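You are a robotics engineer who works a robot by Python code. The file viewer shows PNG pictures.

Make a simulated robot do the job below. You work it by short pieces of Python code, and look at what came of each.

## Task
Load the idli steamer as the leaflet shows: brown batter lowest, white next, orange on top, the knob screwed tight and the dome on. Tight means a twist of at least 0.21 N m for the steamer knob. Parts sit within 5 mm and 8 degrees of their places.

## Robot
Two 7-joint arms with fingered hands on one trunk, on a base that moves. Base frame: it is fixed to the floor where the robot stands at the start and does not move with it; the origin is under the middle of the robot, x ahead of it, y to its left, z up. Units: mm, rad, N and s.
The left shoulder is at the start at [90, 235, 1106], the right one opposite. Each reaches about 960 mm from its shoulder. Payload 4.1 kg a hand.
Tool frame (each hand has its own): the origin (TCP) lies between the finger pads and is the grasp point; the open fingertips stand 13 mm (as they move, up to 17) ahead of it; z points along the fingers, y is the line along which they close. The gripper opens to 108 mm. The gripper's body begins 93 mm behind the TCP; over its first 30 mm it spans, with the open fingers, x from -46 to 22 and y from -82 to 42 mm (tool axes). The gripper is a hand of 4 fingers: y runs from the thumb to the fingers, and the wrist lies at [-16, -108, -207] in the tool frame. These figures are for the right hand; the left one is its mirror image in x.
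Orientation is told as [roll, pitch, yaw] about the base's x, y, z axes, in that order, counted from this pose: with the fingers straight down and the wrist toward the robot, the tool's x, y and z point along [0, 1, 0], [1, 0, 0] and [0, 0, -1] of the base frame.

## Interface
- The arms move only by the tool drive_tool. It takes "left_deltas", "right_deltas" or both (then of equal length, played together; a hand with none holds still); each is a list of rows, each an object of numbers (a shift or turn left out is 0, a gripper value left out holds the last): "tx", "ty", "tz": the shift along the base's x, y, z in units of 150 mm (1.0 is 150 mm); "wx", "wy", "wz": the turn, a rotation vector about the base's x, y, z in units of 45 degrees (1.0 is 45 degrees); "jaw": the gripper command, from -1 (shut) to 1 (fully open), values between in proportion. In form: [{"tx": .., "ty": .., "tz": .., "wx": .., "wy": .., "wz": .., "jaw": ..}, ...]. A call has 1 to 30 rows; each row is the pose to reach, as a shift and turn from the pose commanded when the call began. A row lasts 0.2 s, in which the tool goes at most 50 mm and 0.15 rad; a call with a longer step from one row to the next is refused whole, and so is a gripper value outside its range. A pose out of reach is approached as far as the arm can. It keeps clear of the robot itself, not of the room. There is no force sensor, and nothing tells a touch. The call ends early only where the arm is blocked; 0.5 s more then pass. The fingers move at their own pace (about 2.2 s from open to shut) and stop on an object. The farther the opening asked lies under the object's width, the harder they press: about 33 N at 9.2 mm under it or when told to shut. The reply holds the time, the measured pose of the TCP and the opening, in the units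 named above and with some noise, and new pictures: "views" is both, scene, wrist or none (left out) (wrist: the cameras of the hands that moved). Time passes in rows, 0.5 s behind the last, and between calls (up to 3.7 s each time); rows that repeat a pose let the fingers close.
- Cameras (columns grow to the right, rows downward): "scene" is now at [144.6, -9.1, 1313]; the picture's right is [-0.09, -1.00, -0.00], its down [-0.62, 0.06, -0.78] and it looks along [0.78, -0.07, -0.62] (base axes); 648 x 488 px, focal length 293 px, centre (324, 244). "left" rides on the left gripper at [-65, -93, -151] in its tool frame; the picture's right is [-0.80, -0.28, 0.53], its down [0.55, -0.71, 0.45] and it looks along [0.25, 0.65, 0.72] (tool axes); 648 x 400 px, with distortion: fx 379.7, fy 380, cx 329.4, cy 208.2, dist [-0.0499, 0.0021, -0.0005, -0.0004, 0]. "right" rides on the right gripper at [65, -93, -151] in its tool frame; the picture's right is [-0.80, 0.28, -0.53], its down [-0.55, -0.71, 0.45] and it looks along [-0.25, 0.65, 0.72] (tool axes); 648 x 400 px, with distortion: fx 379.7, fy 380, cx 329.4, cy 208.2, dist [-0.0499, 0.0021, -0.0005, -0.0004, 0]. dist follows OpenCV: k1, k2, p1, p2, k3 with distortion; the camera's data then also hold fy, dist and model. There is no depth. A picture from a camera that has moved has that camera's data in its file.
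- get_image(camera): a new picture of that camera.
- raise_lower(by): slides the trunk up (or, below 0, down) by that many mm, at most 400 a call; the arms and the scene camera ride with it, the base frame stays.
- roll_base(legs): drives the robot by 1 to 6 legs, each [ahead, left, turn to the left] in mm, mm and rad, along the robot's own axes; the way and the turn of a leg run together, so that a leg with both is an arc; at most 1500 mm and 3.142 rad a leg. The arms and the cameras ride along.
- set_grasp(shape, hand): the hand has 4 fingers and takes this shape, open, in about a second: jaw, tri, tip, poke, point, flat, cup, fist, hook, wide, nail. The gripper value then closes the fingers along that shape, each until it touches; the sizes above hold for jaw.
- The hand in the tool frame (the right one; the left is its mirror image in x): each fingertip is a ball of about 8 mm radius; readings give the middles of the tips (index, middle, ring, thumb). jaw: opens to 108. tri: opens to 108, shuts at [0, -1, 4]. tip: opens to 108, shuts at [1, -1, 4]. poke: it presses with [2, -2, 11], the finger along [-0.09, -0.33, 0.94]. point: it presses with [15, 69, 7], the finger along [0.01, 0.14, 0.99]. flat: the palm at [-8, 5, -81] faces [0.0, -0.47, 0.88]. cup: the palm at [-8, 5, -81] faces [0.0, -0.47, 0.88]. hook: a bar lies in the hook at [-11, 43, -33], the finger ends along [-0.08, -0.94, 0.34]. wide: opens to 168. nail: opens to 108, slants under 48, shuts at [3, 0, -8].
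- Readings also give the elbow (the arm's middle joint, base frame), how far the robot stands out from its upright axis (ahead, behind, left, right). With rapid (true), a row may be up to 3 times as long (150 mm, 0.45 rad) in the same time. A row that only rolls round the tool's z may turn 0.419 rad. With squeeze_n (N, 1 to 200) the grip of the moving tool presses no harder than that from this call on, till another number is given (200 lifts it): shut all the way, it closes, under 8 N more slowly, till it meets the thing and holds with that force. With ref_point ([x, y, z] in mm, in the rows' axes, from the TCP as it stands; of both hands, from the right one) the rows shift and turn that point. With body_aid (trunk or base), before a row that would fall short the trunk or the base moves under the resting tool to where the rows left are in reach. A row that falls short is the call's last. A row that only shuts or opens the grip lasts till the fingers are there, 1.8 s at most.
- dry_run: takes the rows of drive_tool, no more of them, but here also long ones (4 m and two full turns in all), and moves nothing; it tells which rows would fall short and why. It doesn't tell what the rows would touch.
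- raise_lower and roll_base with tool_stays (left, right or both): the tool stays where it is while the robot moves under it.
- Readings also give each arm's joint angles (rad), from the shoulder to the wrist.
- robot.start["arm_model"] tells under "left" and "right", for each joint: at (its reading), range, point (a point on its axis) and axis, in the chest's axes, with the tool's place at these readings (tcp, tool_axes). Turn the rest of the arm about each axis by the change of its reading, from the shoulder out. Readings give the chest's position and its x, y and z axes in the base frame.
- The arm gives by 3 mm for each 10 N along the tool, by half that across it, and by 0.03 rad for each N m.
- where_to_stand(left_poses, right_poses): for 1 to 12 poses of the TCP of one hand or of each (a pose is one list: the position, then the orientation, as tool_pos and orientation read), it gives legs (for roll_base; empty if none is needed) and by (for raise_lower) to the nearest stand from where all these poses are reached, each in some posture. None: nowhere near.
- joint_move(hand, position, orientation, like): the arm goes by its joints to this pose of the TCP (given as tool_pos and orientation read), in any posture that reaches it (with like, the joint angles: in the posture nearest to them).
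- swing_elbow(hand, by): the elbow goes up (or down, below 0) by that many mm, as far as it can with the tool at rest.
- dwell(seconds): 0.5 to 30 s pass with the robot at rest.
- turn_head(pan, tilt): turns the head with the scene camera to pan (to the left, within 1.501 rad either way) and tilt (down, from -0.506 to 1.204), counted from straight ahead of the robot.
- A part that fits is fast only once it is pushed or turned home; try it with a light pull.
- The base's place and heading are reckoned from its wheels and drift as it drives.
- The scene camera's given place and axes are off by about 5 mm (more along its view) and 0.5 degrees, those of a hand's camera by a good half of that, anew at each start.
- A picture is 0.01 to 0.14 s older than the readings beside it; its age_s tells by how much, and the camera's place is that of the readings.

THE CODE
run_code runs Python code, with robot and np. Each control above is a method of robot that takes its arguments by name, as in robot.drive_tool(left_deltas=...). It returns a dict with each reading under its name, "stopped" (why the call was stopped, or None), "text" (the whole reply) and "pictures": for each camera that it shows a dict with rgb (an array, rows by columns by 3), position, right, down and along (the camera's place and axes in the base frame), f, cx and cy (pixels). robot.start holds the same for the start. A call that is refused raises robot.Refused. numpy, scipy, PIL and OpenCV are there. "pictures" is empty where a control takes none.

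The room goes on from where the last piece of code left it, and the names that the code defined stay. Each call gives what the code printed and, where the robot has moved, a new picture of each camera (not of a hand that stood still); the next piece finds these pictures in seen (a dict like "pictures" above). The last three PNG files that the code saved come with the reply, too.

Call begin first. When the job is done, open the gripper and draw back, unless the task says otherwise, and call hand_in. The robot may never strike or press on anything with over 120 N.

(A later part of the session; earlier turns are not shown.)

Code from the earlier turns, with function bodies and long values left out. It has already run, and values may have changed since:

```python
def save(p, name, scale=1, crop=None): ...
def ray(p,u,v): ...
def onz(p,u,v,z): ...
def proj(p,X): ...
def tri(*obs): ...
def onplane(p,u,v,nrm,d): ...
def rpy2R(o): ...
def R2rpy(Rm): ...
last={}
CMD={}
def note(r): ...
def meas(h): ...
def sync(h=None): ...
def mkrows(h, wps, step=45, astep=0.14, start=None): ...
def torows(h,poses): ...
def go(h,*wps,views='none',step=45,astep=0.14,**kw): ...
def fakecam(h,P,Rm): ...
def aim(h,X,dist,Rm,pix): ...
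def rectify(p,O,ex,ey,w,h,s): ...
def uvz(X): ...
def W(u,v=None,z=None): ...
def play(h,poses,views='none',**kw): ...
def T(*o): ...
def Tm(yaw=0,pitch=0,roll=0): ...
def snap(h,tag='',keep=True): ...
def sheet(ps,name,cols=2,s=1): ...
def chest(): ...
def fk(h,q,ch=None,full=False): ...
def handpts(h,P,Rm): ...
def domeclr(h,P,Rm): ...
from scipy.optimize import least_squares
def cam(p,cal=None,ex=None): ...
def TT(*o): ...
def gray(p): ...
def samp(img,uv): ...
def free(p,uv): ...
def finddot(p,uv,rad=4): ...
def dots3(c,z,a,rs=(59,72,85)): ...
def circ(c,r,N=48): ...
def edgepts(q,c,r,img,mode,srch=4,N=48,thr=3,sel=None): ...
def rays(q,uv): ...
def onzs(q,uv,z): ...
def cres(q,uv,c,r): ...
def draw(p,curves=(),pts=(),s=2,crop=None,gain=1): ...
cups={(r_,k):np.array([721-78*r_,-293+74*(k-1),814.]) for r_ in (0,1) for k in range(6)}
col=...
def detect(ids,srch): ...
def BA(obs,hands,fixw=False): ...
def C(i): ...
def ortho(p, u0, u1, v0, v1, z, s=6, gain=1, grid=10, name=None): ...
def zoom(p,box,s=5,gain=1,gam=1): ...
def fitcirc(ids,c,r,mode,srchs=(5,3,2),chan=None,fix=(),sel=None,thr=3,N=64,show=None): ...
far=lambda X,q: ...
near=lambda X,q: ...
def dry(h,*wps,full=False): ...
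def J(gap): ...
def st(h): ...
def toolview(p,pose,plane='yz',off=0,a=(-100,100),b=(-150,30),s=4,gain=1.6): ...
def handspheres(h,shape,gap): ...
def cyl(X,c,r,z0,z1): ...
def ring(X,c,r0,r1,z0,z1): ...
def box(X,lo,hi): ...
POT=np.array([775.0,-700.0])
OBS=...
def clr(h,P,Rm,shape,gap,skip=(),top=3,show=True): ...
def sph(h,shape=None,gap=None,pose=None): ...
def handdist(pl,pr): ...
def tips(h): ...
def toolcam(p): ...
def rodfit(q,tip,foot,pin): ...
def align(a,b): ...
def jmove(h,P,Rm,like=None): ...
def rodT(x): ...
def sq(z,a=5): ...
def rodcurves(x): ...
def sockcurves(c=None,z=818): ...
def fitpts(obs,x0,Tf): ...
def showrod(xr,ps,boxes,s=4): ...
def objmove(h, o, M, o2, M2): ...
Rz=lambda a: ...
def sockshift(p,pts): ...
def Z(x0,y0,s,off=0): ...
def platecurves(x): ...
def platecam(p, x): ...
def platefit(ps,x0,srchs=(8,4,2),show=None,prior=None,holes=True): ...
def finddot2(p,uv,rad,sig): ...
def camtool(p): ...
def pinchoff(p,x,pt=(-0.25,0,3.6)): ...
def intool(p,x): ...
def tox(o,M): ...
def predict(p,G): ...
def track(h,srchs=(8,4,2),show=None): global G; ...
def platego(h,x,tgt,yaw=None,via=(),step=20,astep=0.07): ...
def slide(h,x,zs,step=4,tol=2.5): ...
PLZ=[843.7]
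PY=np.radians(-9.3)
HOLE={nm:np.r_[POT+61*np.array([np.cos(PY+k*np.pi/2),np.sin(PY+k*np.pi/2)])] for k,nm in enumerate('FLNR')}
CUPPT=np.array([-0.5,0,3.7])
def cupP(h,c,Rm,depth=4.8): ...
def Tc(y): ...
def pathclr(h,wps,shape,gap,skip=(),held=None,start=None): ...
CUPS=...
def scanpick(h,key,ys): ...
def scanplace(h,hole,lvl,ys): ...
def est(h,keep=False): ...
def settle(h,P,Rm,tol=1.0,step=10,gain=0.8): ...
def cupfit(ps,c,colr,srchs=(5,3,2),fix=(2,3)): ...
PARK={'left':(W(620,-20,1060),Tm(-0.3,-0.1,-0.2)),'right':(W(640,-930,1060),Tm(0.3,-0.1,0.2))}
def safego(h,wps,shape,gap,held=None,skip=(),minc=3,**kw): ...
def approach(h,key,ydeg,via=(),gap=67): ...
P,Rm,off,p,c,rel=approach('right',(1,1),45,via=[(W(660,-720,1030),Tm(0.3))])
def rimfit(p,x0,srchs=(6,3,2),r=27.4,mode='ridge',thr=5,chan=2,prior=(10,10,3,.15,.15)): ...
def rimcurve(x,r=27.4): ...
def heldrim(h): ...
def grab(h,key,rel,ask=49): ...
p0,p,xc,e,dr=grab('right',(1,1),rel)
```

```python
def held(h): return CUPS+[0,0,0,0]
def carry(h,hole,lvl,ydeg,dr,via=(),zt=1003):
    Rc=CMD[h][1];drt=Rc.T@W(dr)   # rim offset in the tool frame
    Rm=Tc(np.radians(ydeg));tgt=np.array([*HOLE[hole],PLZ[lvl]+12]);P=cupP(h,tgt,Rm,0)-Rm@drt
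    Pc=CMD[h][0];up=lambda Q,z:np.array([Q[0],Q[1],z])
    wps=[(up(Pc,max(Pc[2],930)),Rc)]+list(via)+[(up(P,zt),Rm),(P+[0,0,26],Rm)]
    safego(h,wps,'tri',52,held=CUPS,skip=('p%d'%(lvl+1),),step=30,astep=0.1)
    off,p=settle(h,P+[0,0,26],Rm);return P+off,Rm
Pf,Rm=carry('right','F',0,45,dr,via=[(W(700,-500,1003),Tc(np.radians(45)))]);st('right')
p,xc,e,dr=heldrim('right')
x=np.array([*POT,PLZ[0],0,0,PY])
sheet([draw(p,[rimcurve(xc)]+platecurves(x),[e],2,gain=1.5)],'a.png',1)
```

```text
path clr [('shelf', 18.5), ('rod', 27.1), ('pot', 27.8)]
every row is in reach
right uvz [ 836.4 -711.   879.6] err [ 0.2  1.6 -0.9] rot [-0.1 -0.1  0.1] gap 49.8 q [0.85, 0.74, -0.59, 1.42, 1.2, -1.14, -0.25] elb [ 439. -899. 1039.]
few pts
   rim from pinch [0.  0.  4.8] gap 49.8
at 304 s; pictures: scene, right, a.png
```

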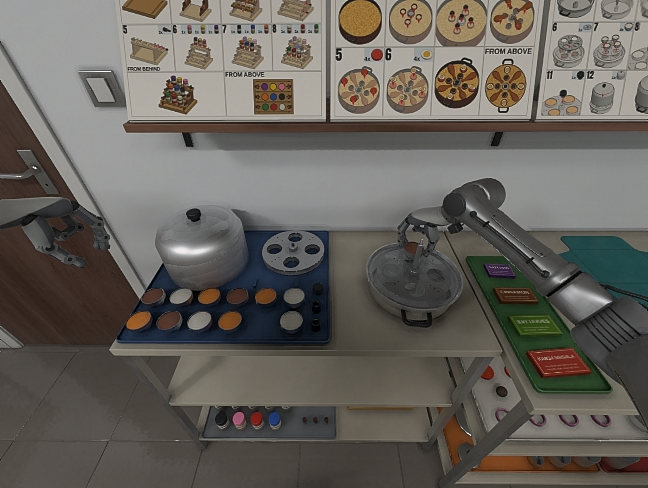

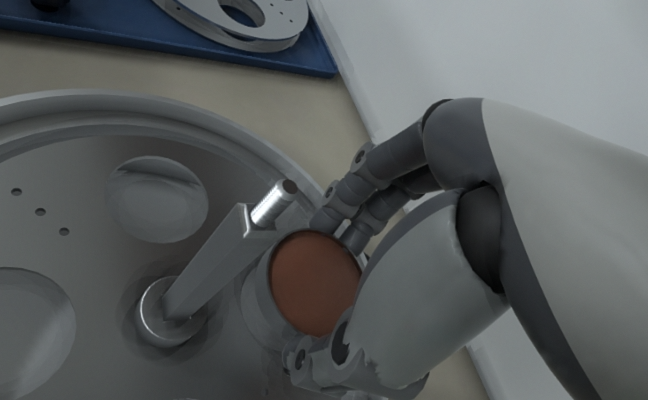

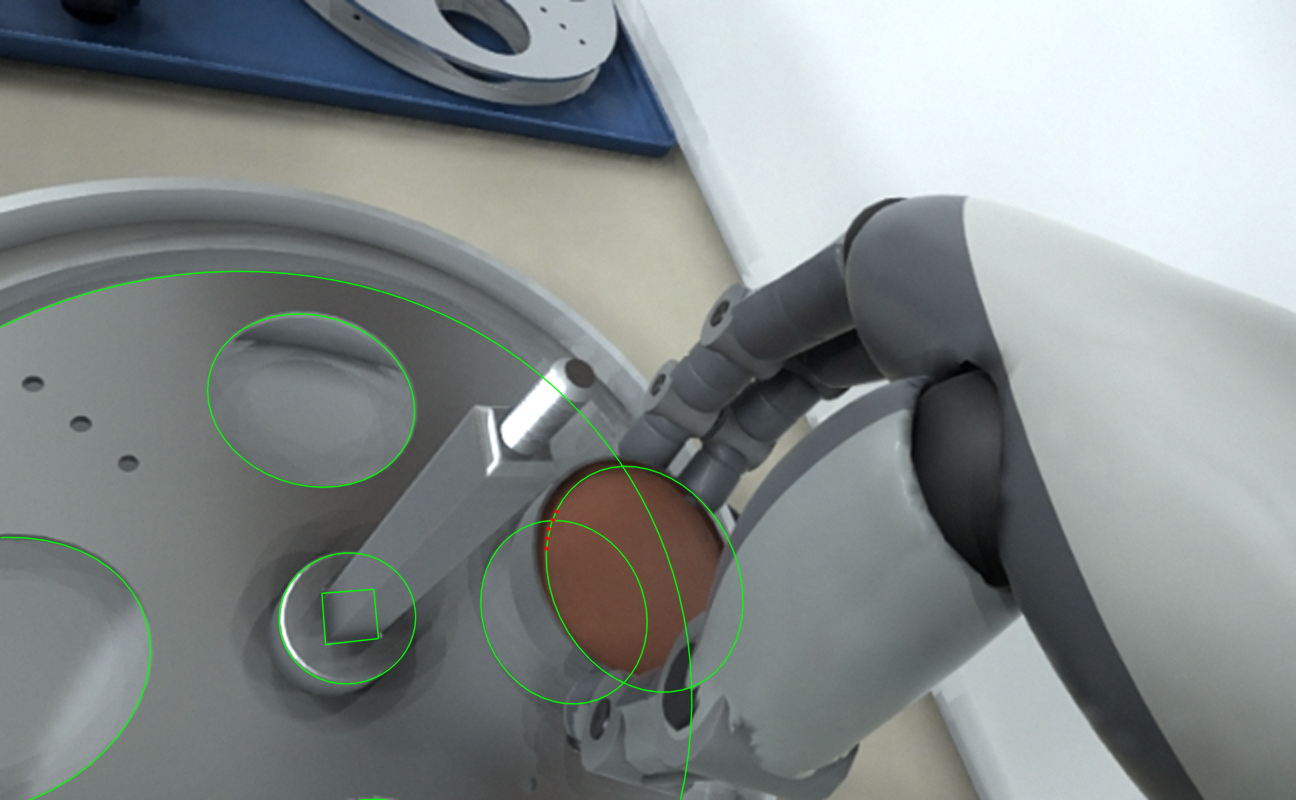

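```python
def setdown(h,Pf,Rm,hole,lvl,dz=0.5):
    go(h,(Pf+[0,0,8],Rm),step=6);go(h,(Pf+[0,0,dz],Rm),step=2.5);p1=snap(h,'cup');print('err',uvz(meas(h)[0]-CMD[h][0]))
    go(h,(None,None,J(66)));p2=snap(h,'cup')
    go(h,(Pf+[0,0,15],Rm),step=5);go(h,(Pf+[0,0,50],Rm),step=15);p3=snap(h,'cup')
    c=np.array([*HOLE[hole],PLZ[lvl]+12]);OBS['c%d%s'%(lvl,hole)]=lambda X:cyl(X,c,28,c[2]-30,c[2])
    return [draw(p,[circ(c,27.4)],[],2.4,(200,170,420,400) if h=='right' else (228,170,448,400),gain=1.5) for p in (p1,p2,p3)]
sheet(setdown('right',Pf,Rm,'F',0),'a.png',3)
```

```text
err [-1.6  1.1 -0.2]
at 311 s; pictures: scene, right, a.png
```

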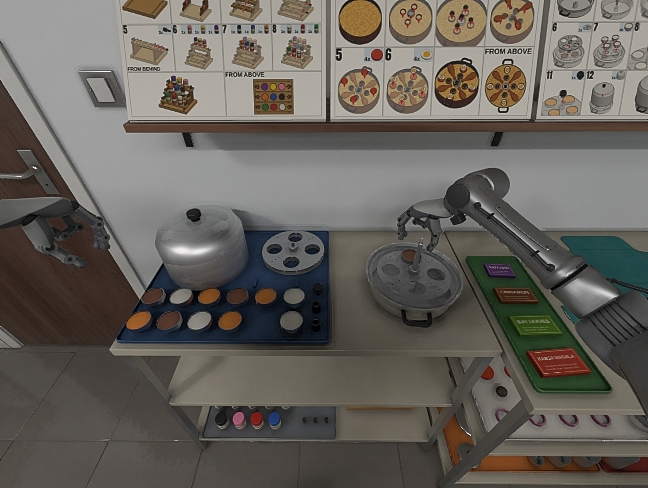

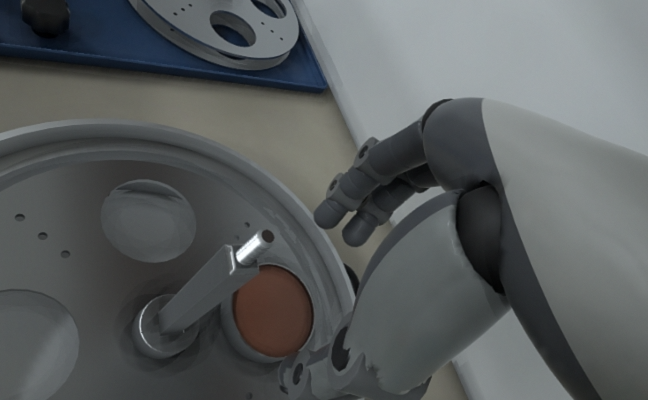

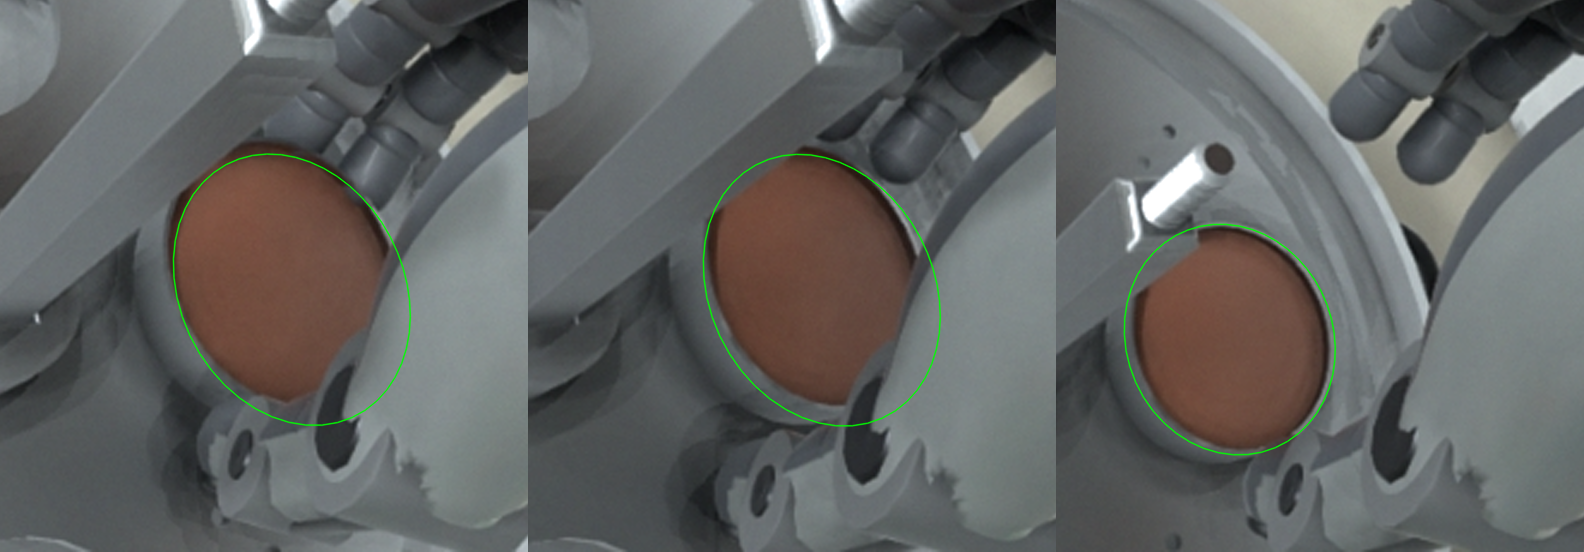

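```python
def upz(h,z): P=CMD[h][0];return (np.array([P[0],P[1],max(z,P[2])]),CMD[h][1])
def bias(h,rel,b=1.5): return rel+uvz(CMD[h][1]@np.array([b if h=='right' else -b,0,0]))
def heldrim(h):
    p=snap(h,'cup');Pt,Rt=camtool(p);pin=Pt+Rt@(CUPPT*([1,1,1] if h=='right' else [-1,1,1]));x,e=rimfit(p,[*(pin+[0,0,4.8]),0,0],prior=(5,5,1,.05,.05));d=x[:3]-pin
    print('   rim from pinch',d,'gap',last[h+'_finger_gap'])
    if np.linalg.norm(d-[0,0,4.8])>4.5: print('implausible rim fit');d=np.array([0,0,4.8])
    return p,x,e,d
P,Rm,off,p,c,rel=approach('right',(0,2),30,via=[upz('right',1000),(W(720,-560,1010),Tc(0.6))]);st('right')
assert np.abs(rel[:2]).max()<4
p0,p,xc,e,dr=grab('right',(0,2),bias('right',rel))
sheet([zoom(p0,(200,150,450,400),3,1.5),draw(p,[rimcurve(xc)],[e],3,(200,150,450,400),gain=1.5)],'a.png',2)
```

```text
path clr [('shelf', 18.8), ('dome', 19.5), ('cup02', 25.0)]
every row is in reach
[ 722.5 -222.8  814.7   27.4] n [24] med res 0.01
cup from pinch [ -0.2   0.6 -35.1] cmd offset [-0.3 -1.7  0.5]
right uvz [ 721.6 -222.4  848.4] err [-0.1  1.9 -0.7] rot [-0.1 -0.1  0.1] gap 66.3 q [1.11, -0.0, -1.16, 1.28, 0.48, -1.2, 0.94] elb [ 490. -600. 1023.]
gap 48.5 [[9.7, 30.9, 3.7], [-9.9, 32.9, 3.8], [-26.7, -8.2, -65.3], [-3.2, -33.1, 2.8]]
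rim [ 722.9 -221.6  869.7] tilt [ 0.2 -0.5] n 16 res 0.02
   rim from pinch [ 1.1 -1.4  4.8] gap 50.2
at 323 s; pictures: scene, right, a.png
```

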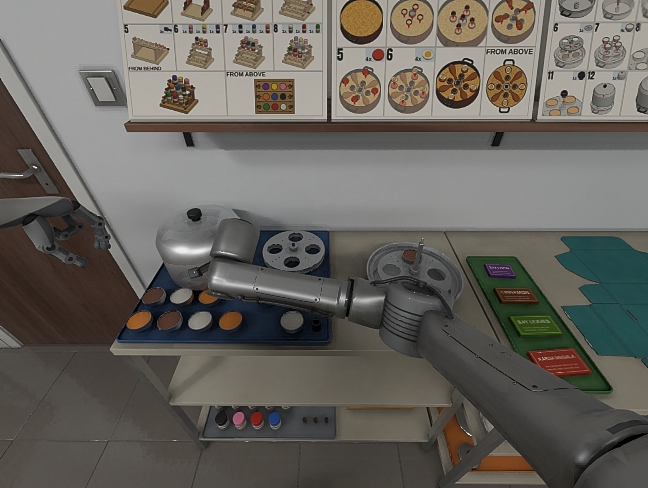

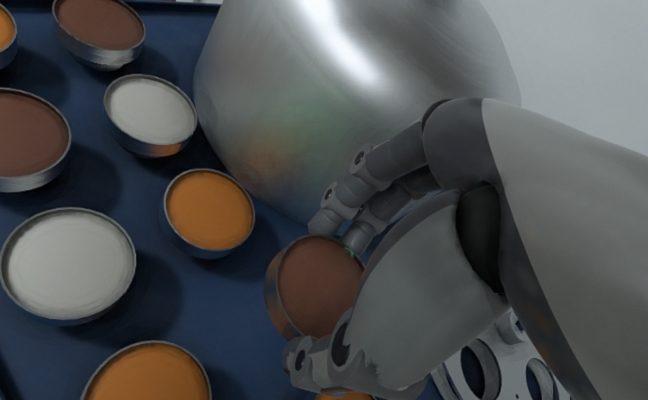

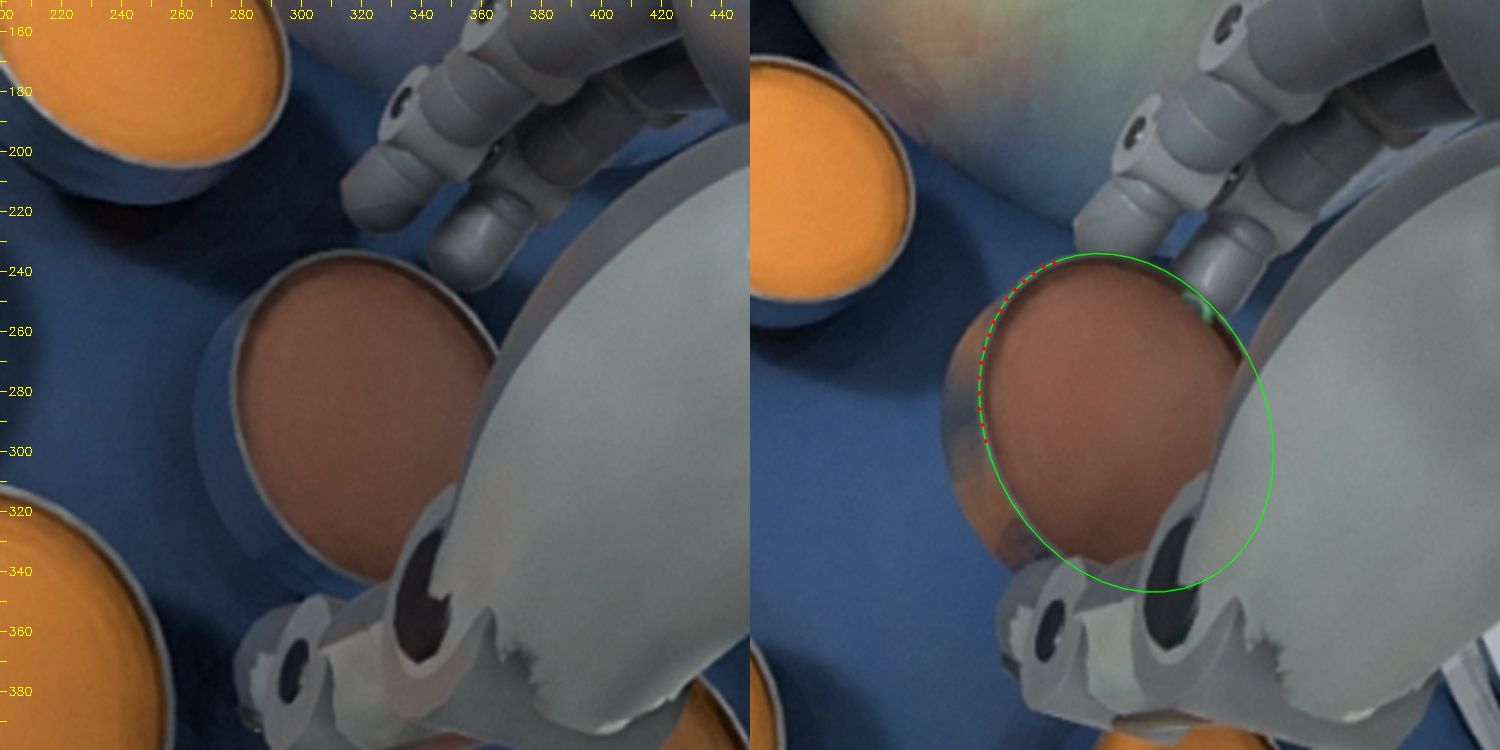

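```python
Pf,Rm=carry('right','R',0,-5,dr,via=[(W(710,-500,1003),Tc(0.2))]);st('right')
assert 47<last['right_finger_gap']<54
sheet(setdown('right',Pf,Rm,'R',0),'a.png',3)
PRV=(aim('right',W(775,-700,870),360,Tm(0.5,-0.45,0.1),(170,215)),Tm(0.5,-0.45,0.1));print(uvz(PRV[0]))
safego('right',[upz('right',960),(W(740,-850,990),Tm(0.2,-0.2)),PRV],'tri',66);note(robot.dwell(seconds=0.5))
def stackview(p,lvl,s=2.5,crop=None):
    return draw(p,[circ([*HOLE[k],PLZ[lvl]+12],28) for k in 'FLNR']+[circ([*POT,PLZ[lvl]],99,96)],[],s,crop,gain=1.4)
p=snap('right','stack');sheet([stackview(p,0,3,(0,90,330,400)),zoom(p,(0,90,330,400),3,1.4)],'b.png')
```

```text
path clr [('rod', 11.0), ('dome', 25.3), ('c0F', 26.3)]
every row is in reach
right uvz [ 766.9 -757.1  880.6] err [0.9 2.3 0.7] rot [-0.4 -0.2  0.3] gap 50.4 q [0.64, 0.85, -0.66, 1.86, 0.54, -1.35, 0.93] elb [ 370. -947. 1005.]
err [-1.3  0.8 -0.6]
[ 706.3 -859.6  976.5]
path clr [('c0R', 47.1), ('rod', 47.6), ('c0F', 51.0)]
every row is in reach
at 340 s; pictures: scene, right, a.png, b.png
```

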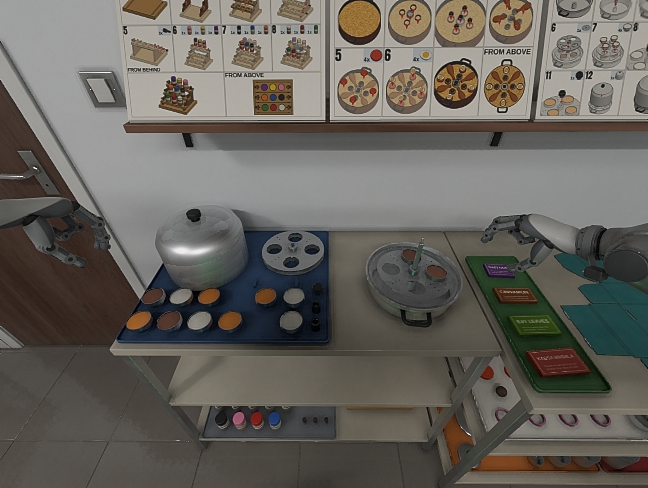

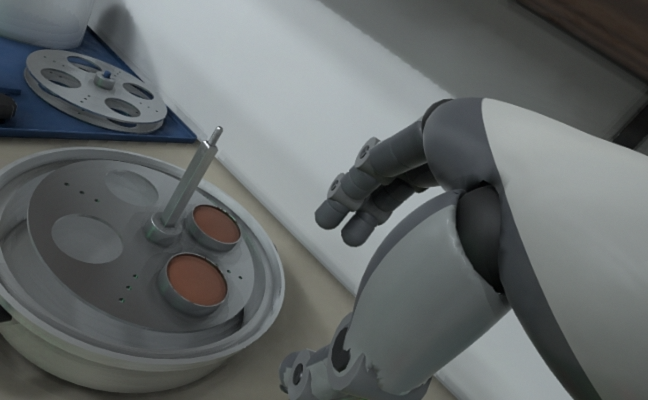

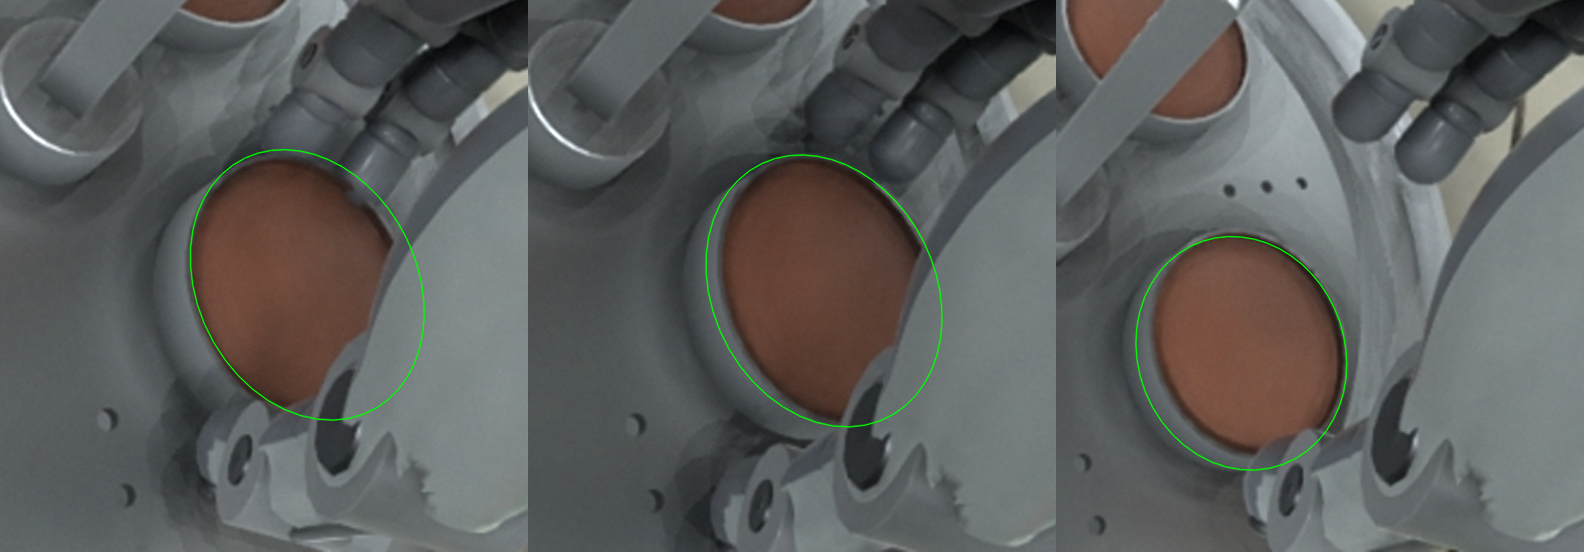

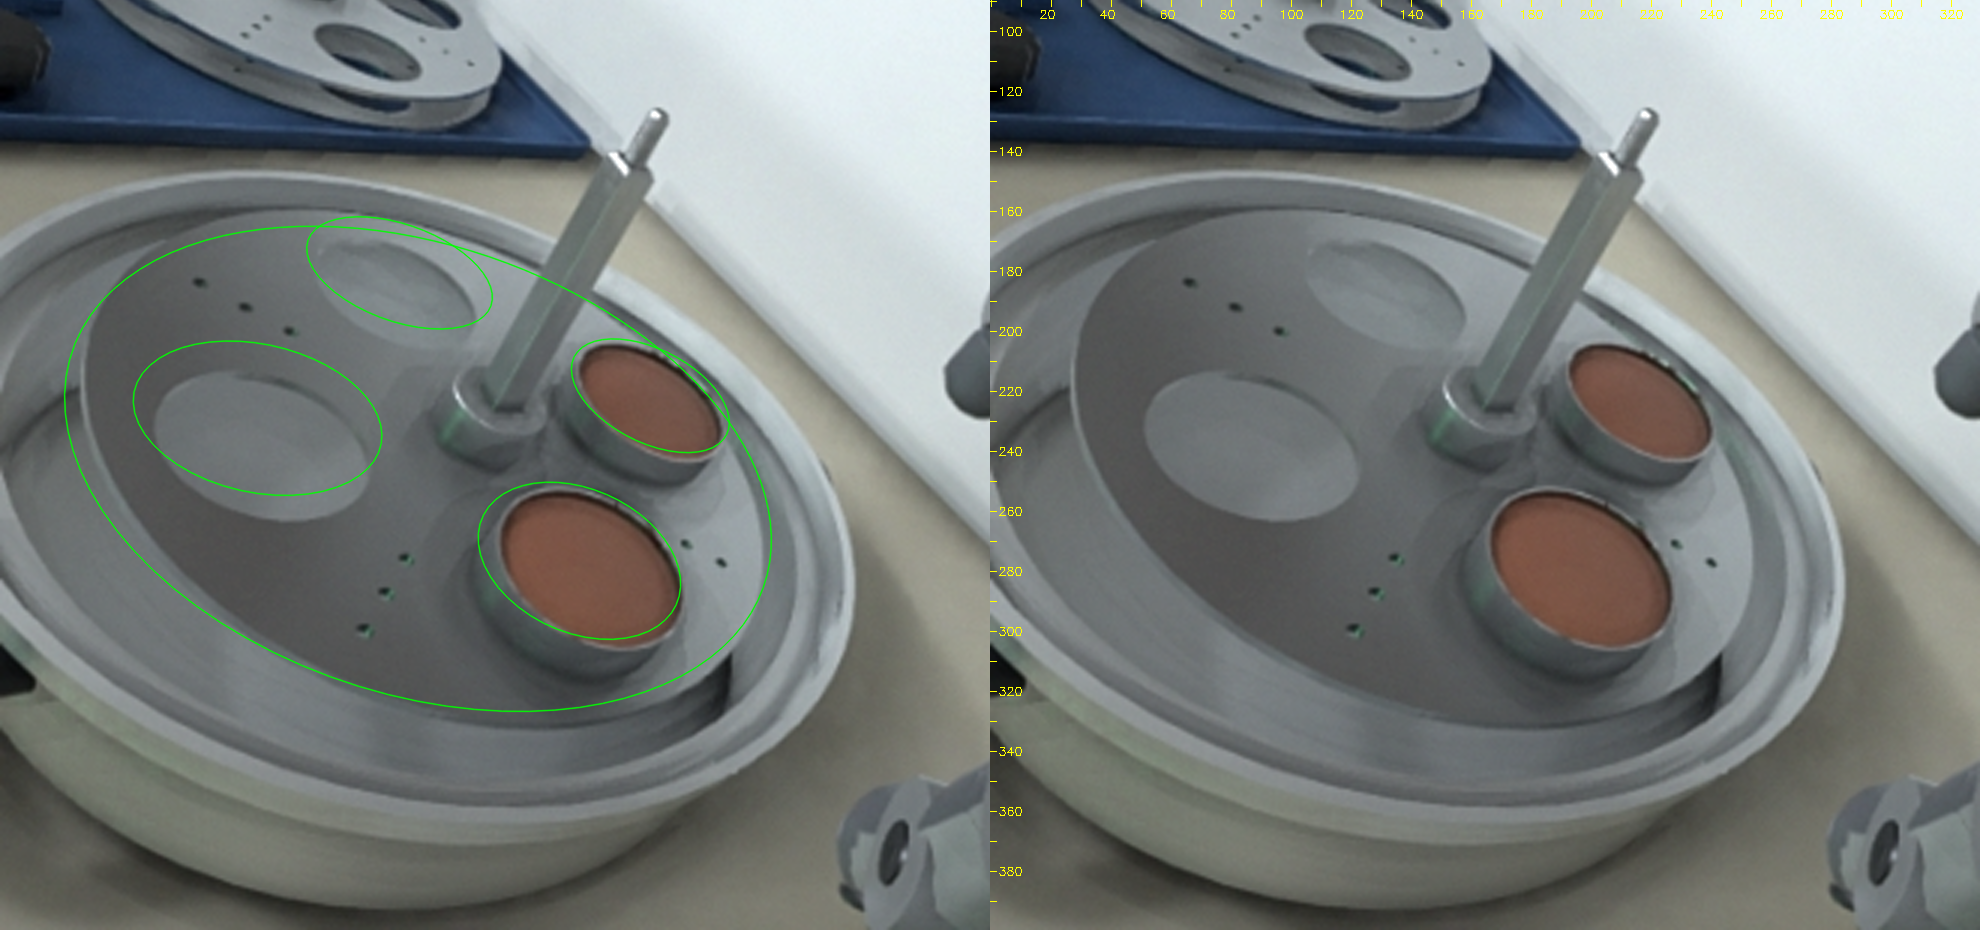

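```python
x=platefit([p],[*POT,PLZ[0],0.035,0.03,PY],(8,6,4,2),holes=False);PX=x.copy()
def holepos(x,hole):
    o,M=rodT(x);k='FLNR'.index(hole);return o+M@[61*np.cos(k*np.pi/2),61*np.sin(k*np.pi/2),0]
print({k:holepos(x,k) for k in 'FLNR'})
sheet([draw(p,platecurves(x),[],2.5,(0,90,330,400),gain=1.4)],'b.png',1)
scanpick('left',(1,4),range(-75,80,15));scanpick('left',(0,5),range(-75,80,15))
for key,y in (((1,4),-45),((1,4),45),((0,5),45),((0,5),30),((0,5),-20)):
    Rm=Tc(np.radians(y));P=cupP('left',cups[key],Rm);print(key,y);dry('left',(P+[0,0,110],Rm),(P,Rm))
```

```text
plate [ 776.5 -701.1  844. ] [ 4.2  3.3 -8.2] dots [12] edges [41] res 0.14
{'F': array([ 836.8, -709.7,  839.9]), 'L': array([ 785.3, -640.9,  847.9]), 'N': array([ 716.3, -692.6,  848.1]), 'R': array([ 767.7, -761.4,  840.1])}
-75 [('cup13', -4.515890881844123)] -60 [('cup13', 0.040628648649210675)] -45 [('cup13', 9.263649027310954)] -30 [('cup04', 0.4491234318724864)] -15 [('cup04', -3.7891219228028845)] 0 [('cup04', -2.125880882490339)] 15 [('cup04', -2.1864743723719986)] 30 [('cup04', 2.2484327294884423)] 45 [('cup15', 8.570284523710999)] 60 [('cup15', -1.247584450440569)] 75 [('cup15', -5.451953938704523)] 
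-75 [('cup04', -4.451382004547918)] -60 [('cup04', 0.14405067145444939)] -45 [('dome', 1.2930629995738343)] -30 [('dome', 2.6500419106052107)] -15 [('cup15', 3.754203892831006)] 0 [('cup15', -1.0529305626939696)] 15 [('cup15', 0.1375469313272557)] 30 [('cup15', 6.806800703637139)] 45 [('cup15', 16.63913829407948)] 60 [('cup04', 11.23016960431186)] 75 [('dome', 0.12050716448829846)] 
(1, 4) -45
every row is in reach
(1, 4) 45
every row is in reach
(0, 5) 45
every row is in reach
(0, 5) 30
every row is in reach
(0, 5) -20
every row is in reach
at 340 s; pictures: scene, b.png
```

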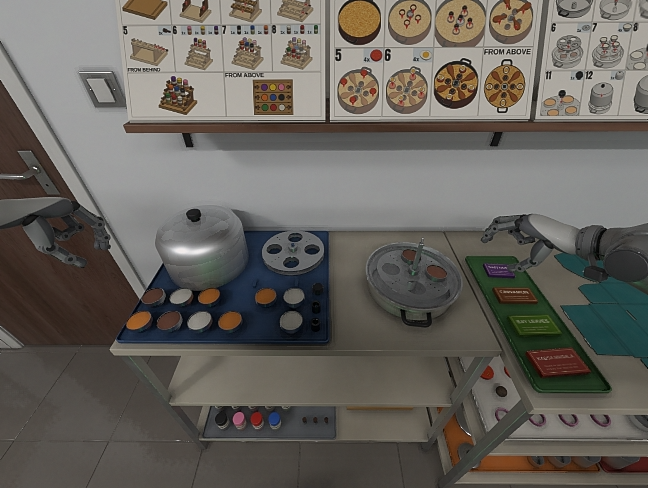

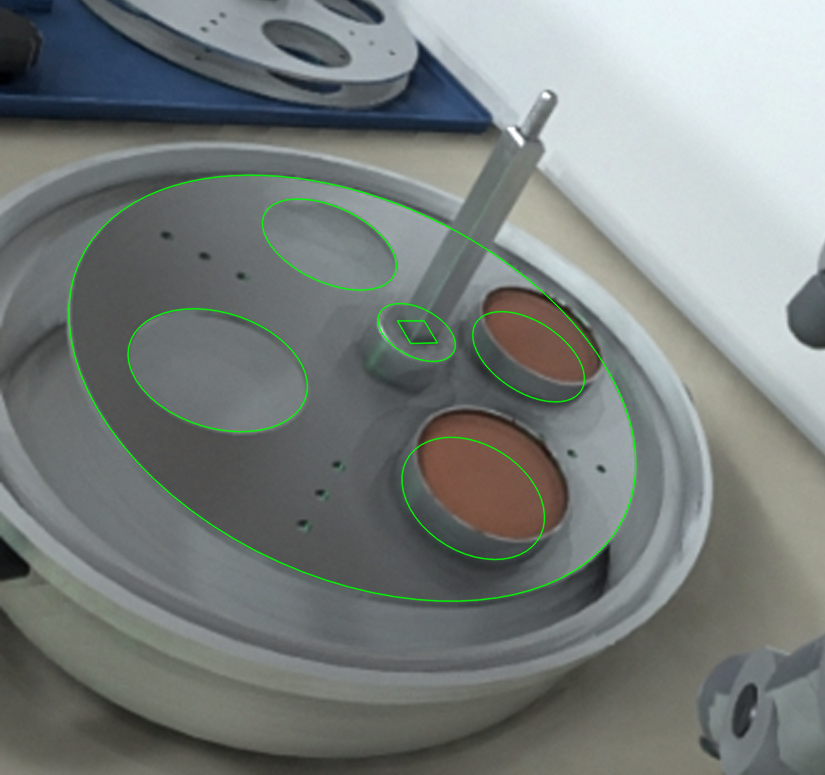

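```python
P,Rm,off,p,c,rel=approach('left',(1,4),-45);st('left')
assert np.abs(rel[:2]).max()<4
p0,p,xc,e,dr=grab('left',(1,4),bias('left',rel,1.0))
sheet([zoom(p0,(200,150,450,400),3,1.5),draw(p,[rimcurve(xc)],[e],3,(200,150,450,400),gain=1.5)],'a.png',2)
```

```text
path clr [('cup14', 25.0), ('cup13', 27.0), ('cup04', 28.4)]
every row is in reach
[645.1 -70.3 814.7  27.4] n [23] med res 0.01
cup from pinch [  0.1   0.2 -33.4] cmd offset [-0.7 -1.6  0.5]
left uvz [645.6 -70.6 848.5] err [ 0.8  1.8 -0.6] rot [-0.1 -0.  -0.2] gap 69.0 q [1.48, 1.48, -2.08, 1.99, 1.65, -0.17, -0.16] elb [ 335.  115. 1281.]
gap 48.5 [[-10.3, 32.3, 4.1], [9.3, 32.3, 3.5], [26.6, -7.2, -64.6], [3.3, -31.7, 3.1]]
rim [644.4 -71.  870.8] tilt [ 1.7 -0.2] n 19 res 0.08
   rim from pinch [-1.1  0.9  4.9] gap 50.3
at 350 s; pictures: scene, left, a.png
```

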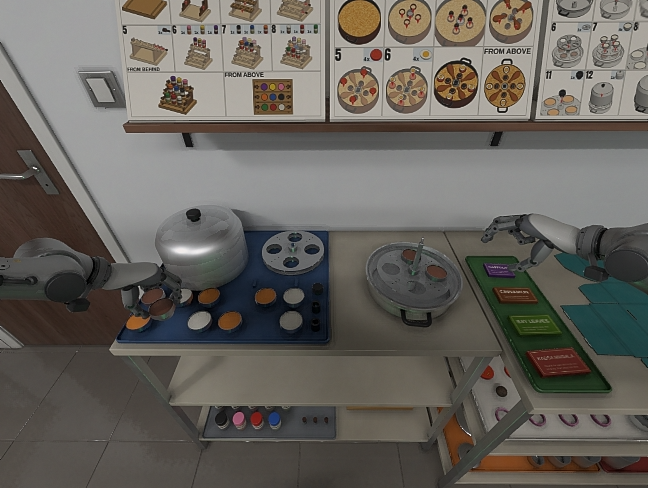

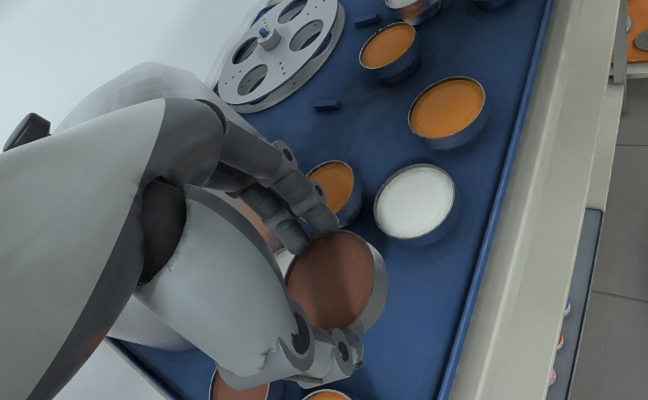

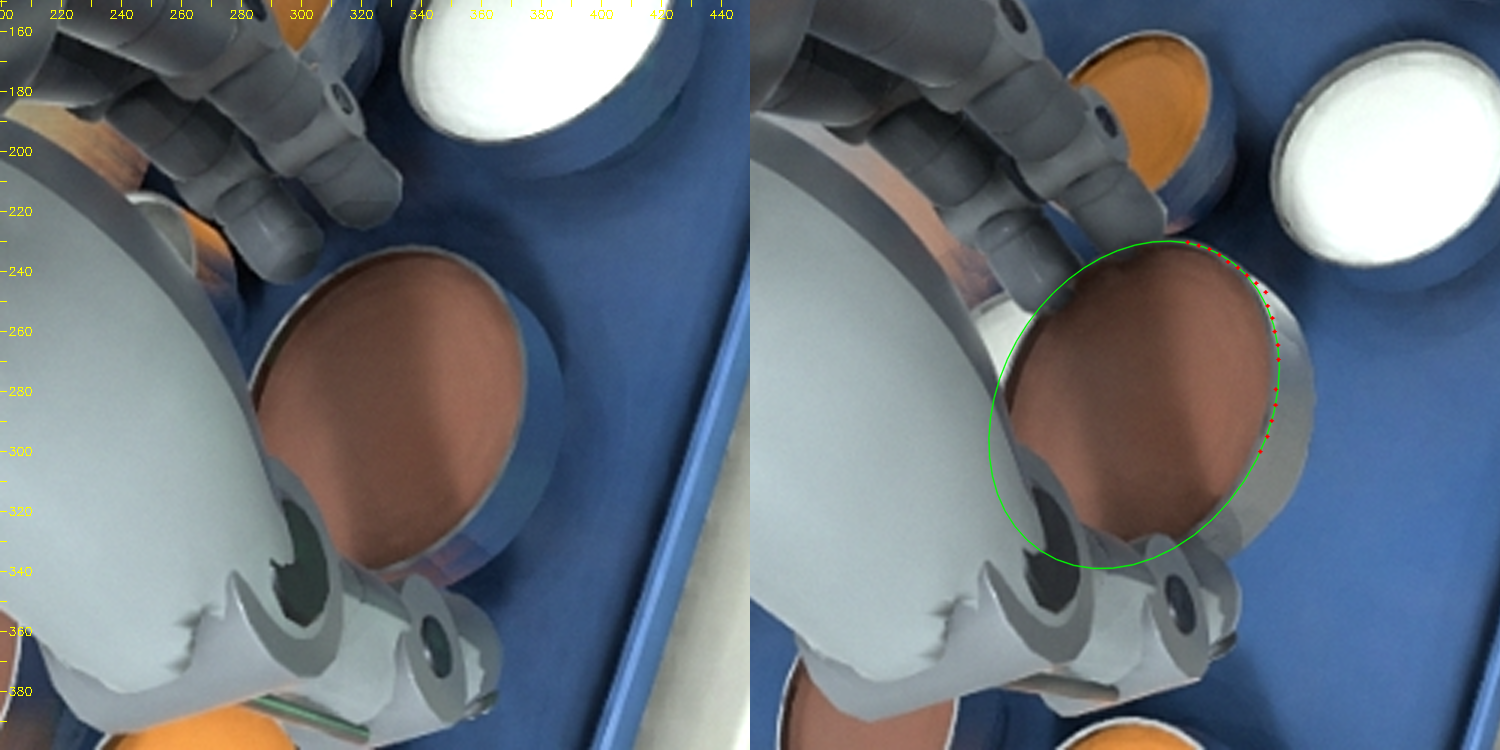

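```python
Rm=Tc(np.radians(-105));print(handdist((cupP('left',[*HOLE['N'],960],Rm),Rm),meas('right')))
go('right',(PRV[0]+W(-10,-35,15),PRV[1]));PRV=CMD['right']
Pf,Rm=carry('left','N',0,-105,dr,via=[(W(650,-300,950),Tc(np.radians(-60))),(W(680,-560,960),Tc(np.radians(-95)))],zt=960);st('left')
p=snap('right','stack');pl=snap('left','stack')
sheet([stackview(p,0,2.5,(0,60,330,400)),stackview(pl,0,2.1,(200,0,648,400))],'b.png')
```

```text
72.05061658906733
path clr [('rod', 18.1), ('pot', 28.8), ('c0R', 30.9)]
every row is in reach
left uvz [ 713.3 -690.8  880.6] err [ 0.8 -0.7 -3.2] rot [ 0.1 -0.3  0. ] gap 50.4 q [1.51, 0.07, -1.35, 0.9, 2.02, -0.97, -0.91] elb [ 529. -331. 1167.]
at 358 s; pictures: scene, right, left, b.png
```

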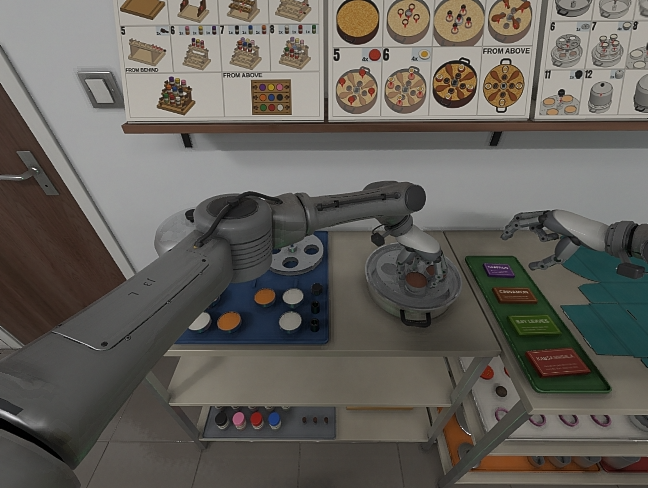

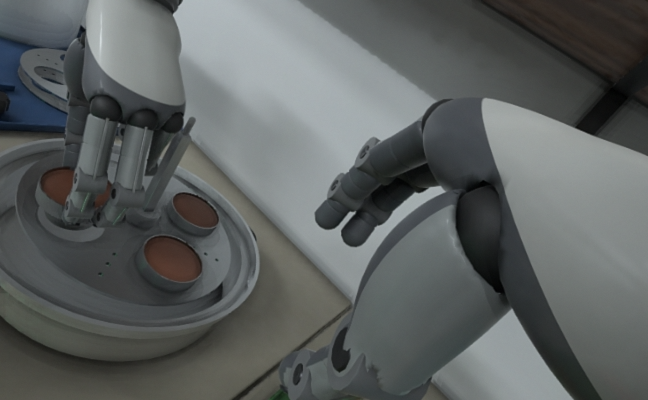

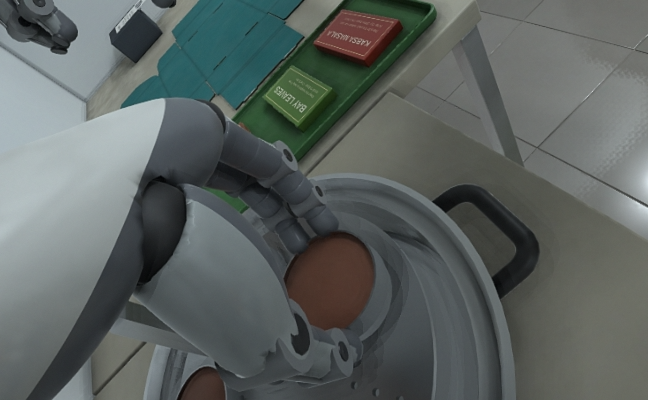

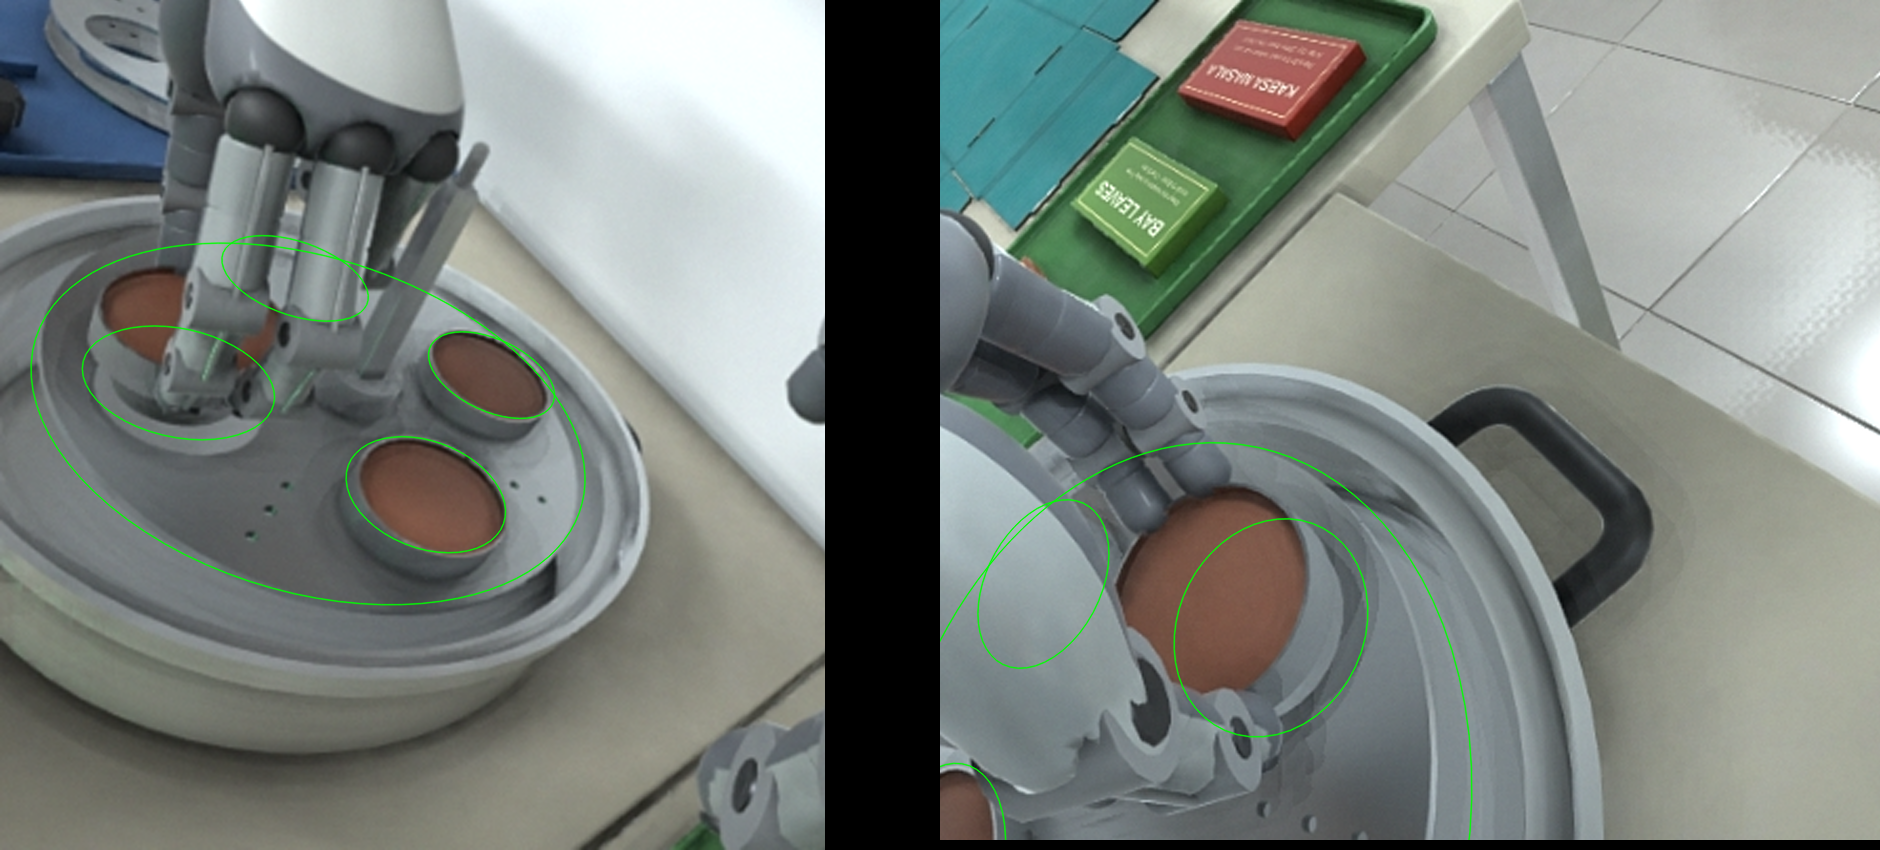

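```python
ims=setdown('left',Pf+W(1,-1.5,0),Rm,'N',0,dz=2.0)
safego('left',[upz('left',960),(W(690,-520,980),Tc(np.radians(-70)))],'tri',66)
p=snap('right','stack');x=platefit([p],PX*[1,1,1,1,0,1],(8,6,4,2),holes=False);PX=x.copy();print({k:holepos(x,k) for k in 'FLNR'})
sheet(ims+[zoom(p,(0,130,280,380),2.2,1.4)],'a.png',4,0.8)
```

```text
err [ 2.3  1.  -2.1]
path clr [('rod', 22.4), ('shelf', 36.4), ('c0N', 50.1)]
every row is in reach
plate [ 773.5 -699.7  842.4] [ 1.3 -0.4 -9.2] dots [12] edges [36] res 0.18
{'F': array([ 833.7, -709.5,  842.6]), 'L': array([ 783.2, -639.5,  843.8]), 'N': array([ 713.3, -690. ,  842.2]), 'R': array([ 763.8, -760. ,  841. ])}
at 366 s; pictures: scene, left, a.png
```

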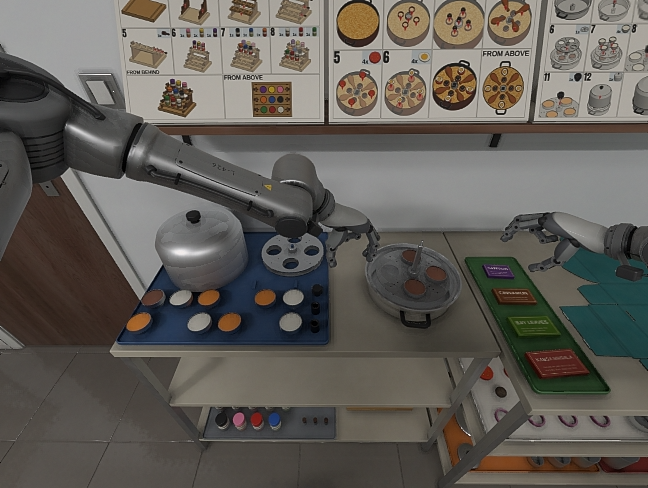

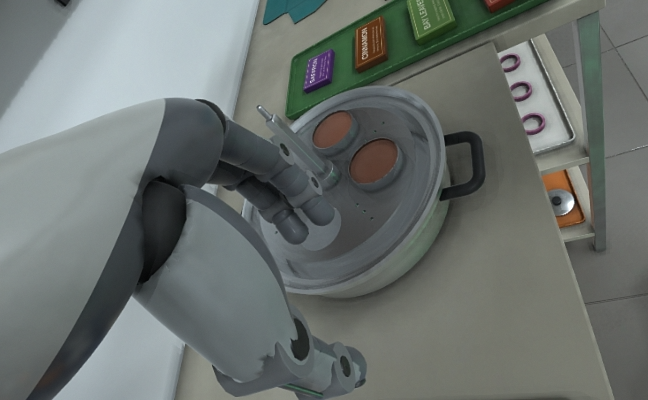

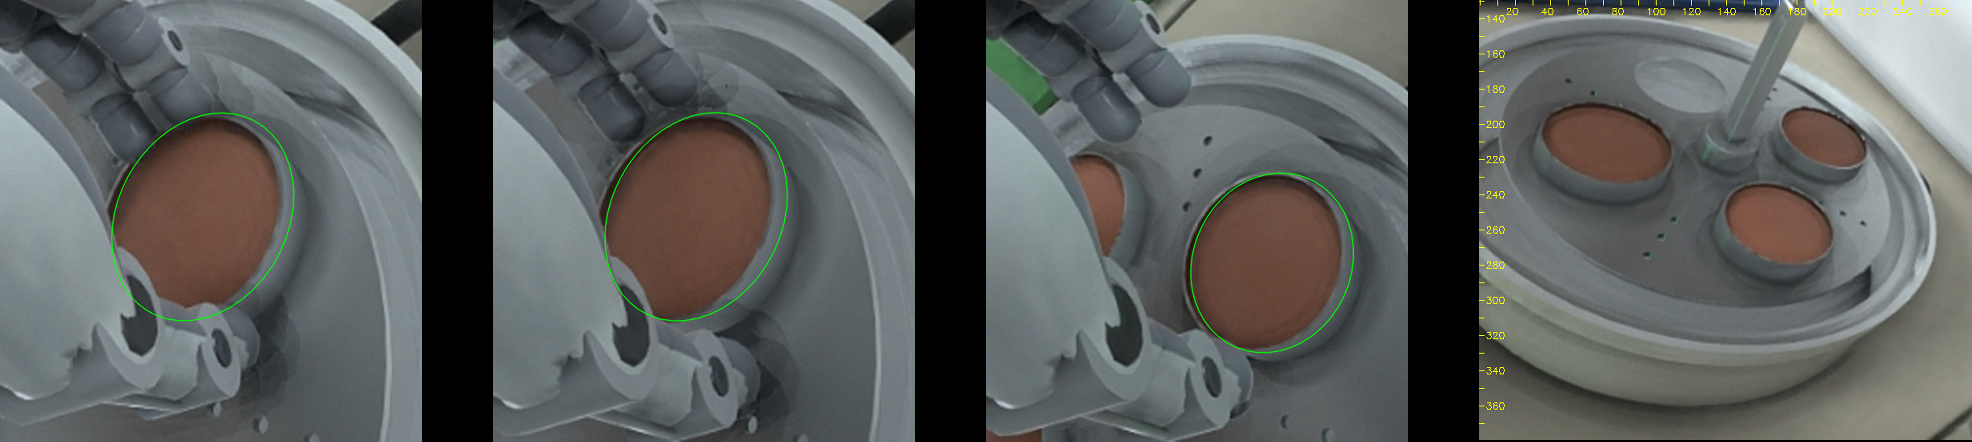

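```python
st('left')
P,Rm,off,p,c,rel=approach('left',(0,5),38,via=[(W(650,-250,990),Tc(np.radians(-35))),(W(650,-30,960),Tc(np.radians(15)))]);st('left')
assert np.abs(rel[:2]).max()<4
p0,p,xc,e,dr=grab('left',(0,5),bias('left',rel,1.0))
sheet([zoom(p0,(200,150,450,400),3,1.5),draw(p,[rimcurve(xc)],[e],3,(200,150,450,400),gain=1.5)],'a.png',2)
```

```text
left uvz [ 691.2 -519.3  976.1] err [ 1.2  0.7 -3.9] rot [-0.1  0.2 -0.2] gap 65.7 q [1.8, 0.71, -1.86, 1.88, 1.48, -0.39, 0.41] elb [ 521. -129. 1332.]
path clr [('cup05', 25.0), ('cup15', 28.3), ('cup04', 38.7)]
every row is in reach
Traceback (most recent call last):
  File "code75", line 24, in approach
    off,p=settle(h,P+[0,0,35],Rm);c=cupfit([p],cups[key],col[key]);d=c[:3]-cups[key];Pt,_=camtool(p)
                                    ~~~~~~^^^^^^^^^^^^^^^^^^^^^^^^
  File "code75", line 11, in cupfit
    return fitcirc(ps,c,27.4,'ridge',srchs,chan=2,fix=fix,thr=6,N=48)
  File "code25", line 9, in fitcirc
    s=least_squares(f,x[fr],loss='soft_l1',f_scale=0.4);x[fr]=s.x
  File "code25", line 8, in f
    z=x.copy();z[fr]=y;return np.concatenate([cres(q,e,z[:3],z[3]) for q,e in zip(qs,E) if len(e)])
                              ~~~~~~~~~~~~~~^^^^^^^^^^^^^^^^^^^^^^^^^^^^^^^^^^^^^^^^^^^^^^^^^^^^^^^
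ValueError: need at least one array to concatenate
at 372 s; pictures: scene, left
```

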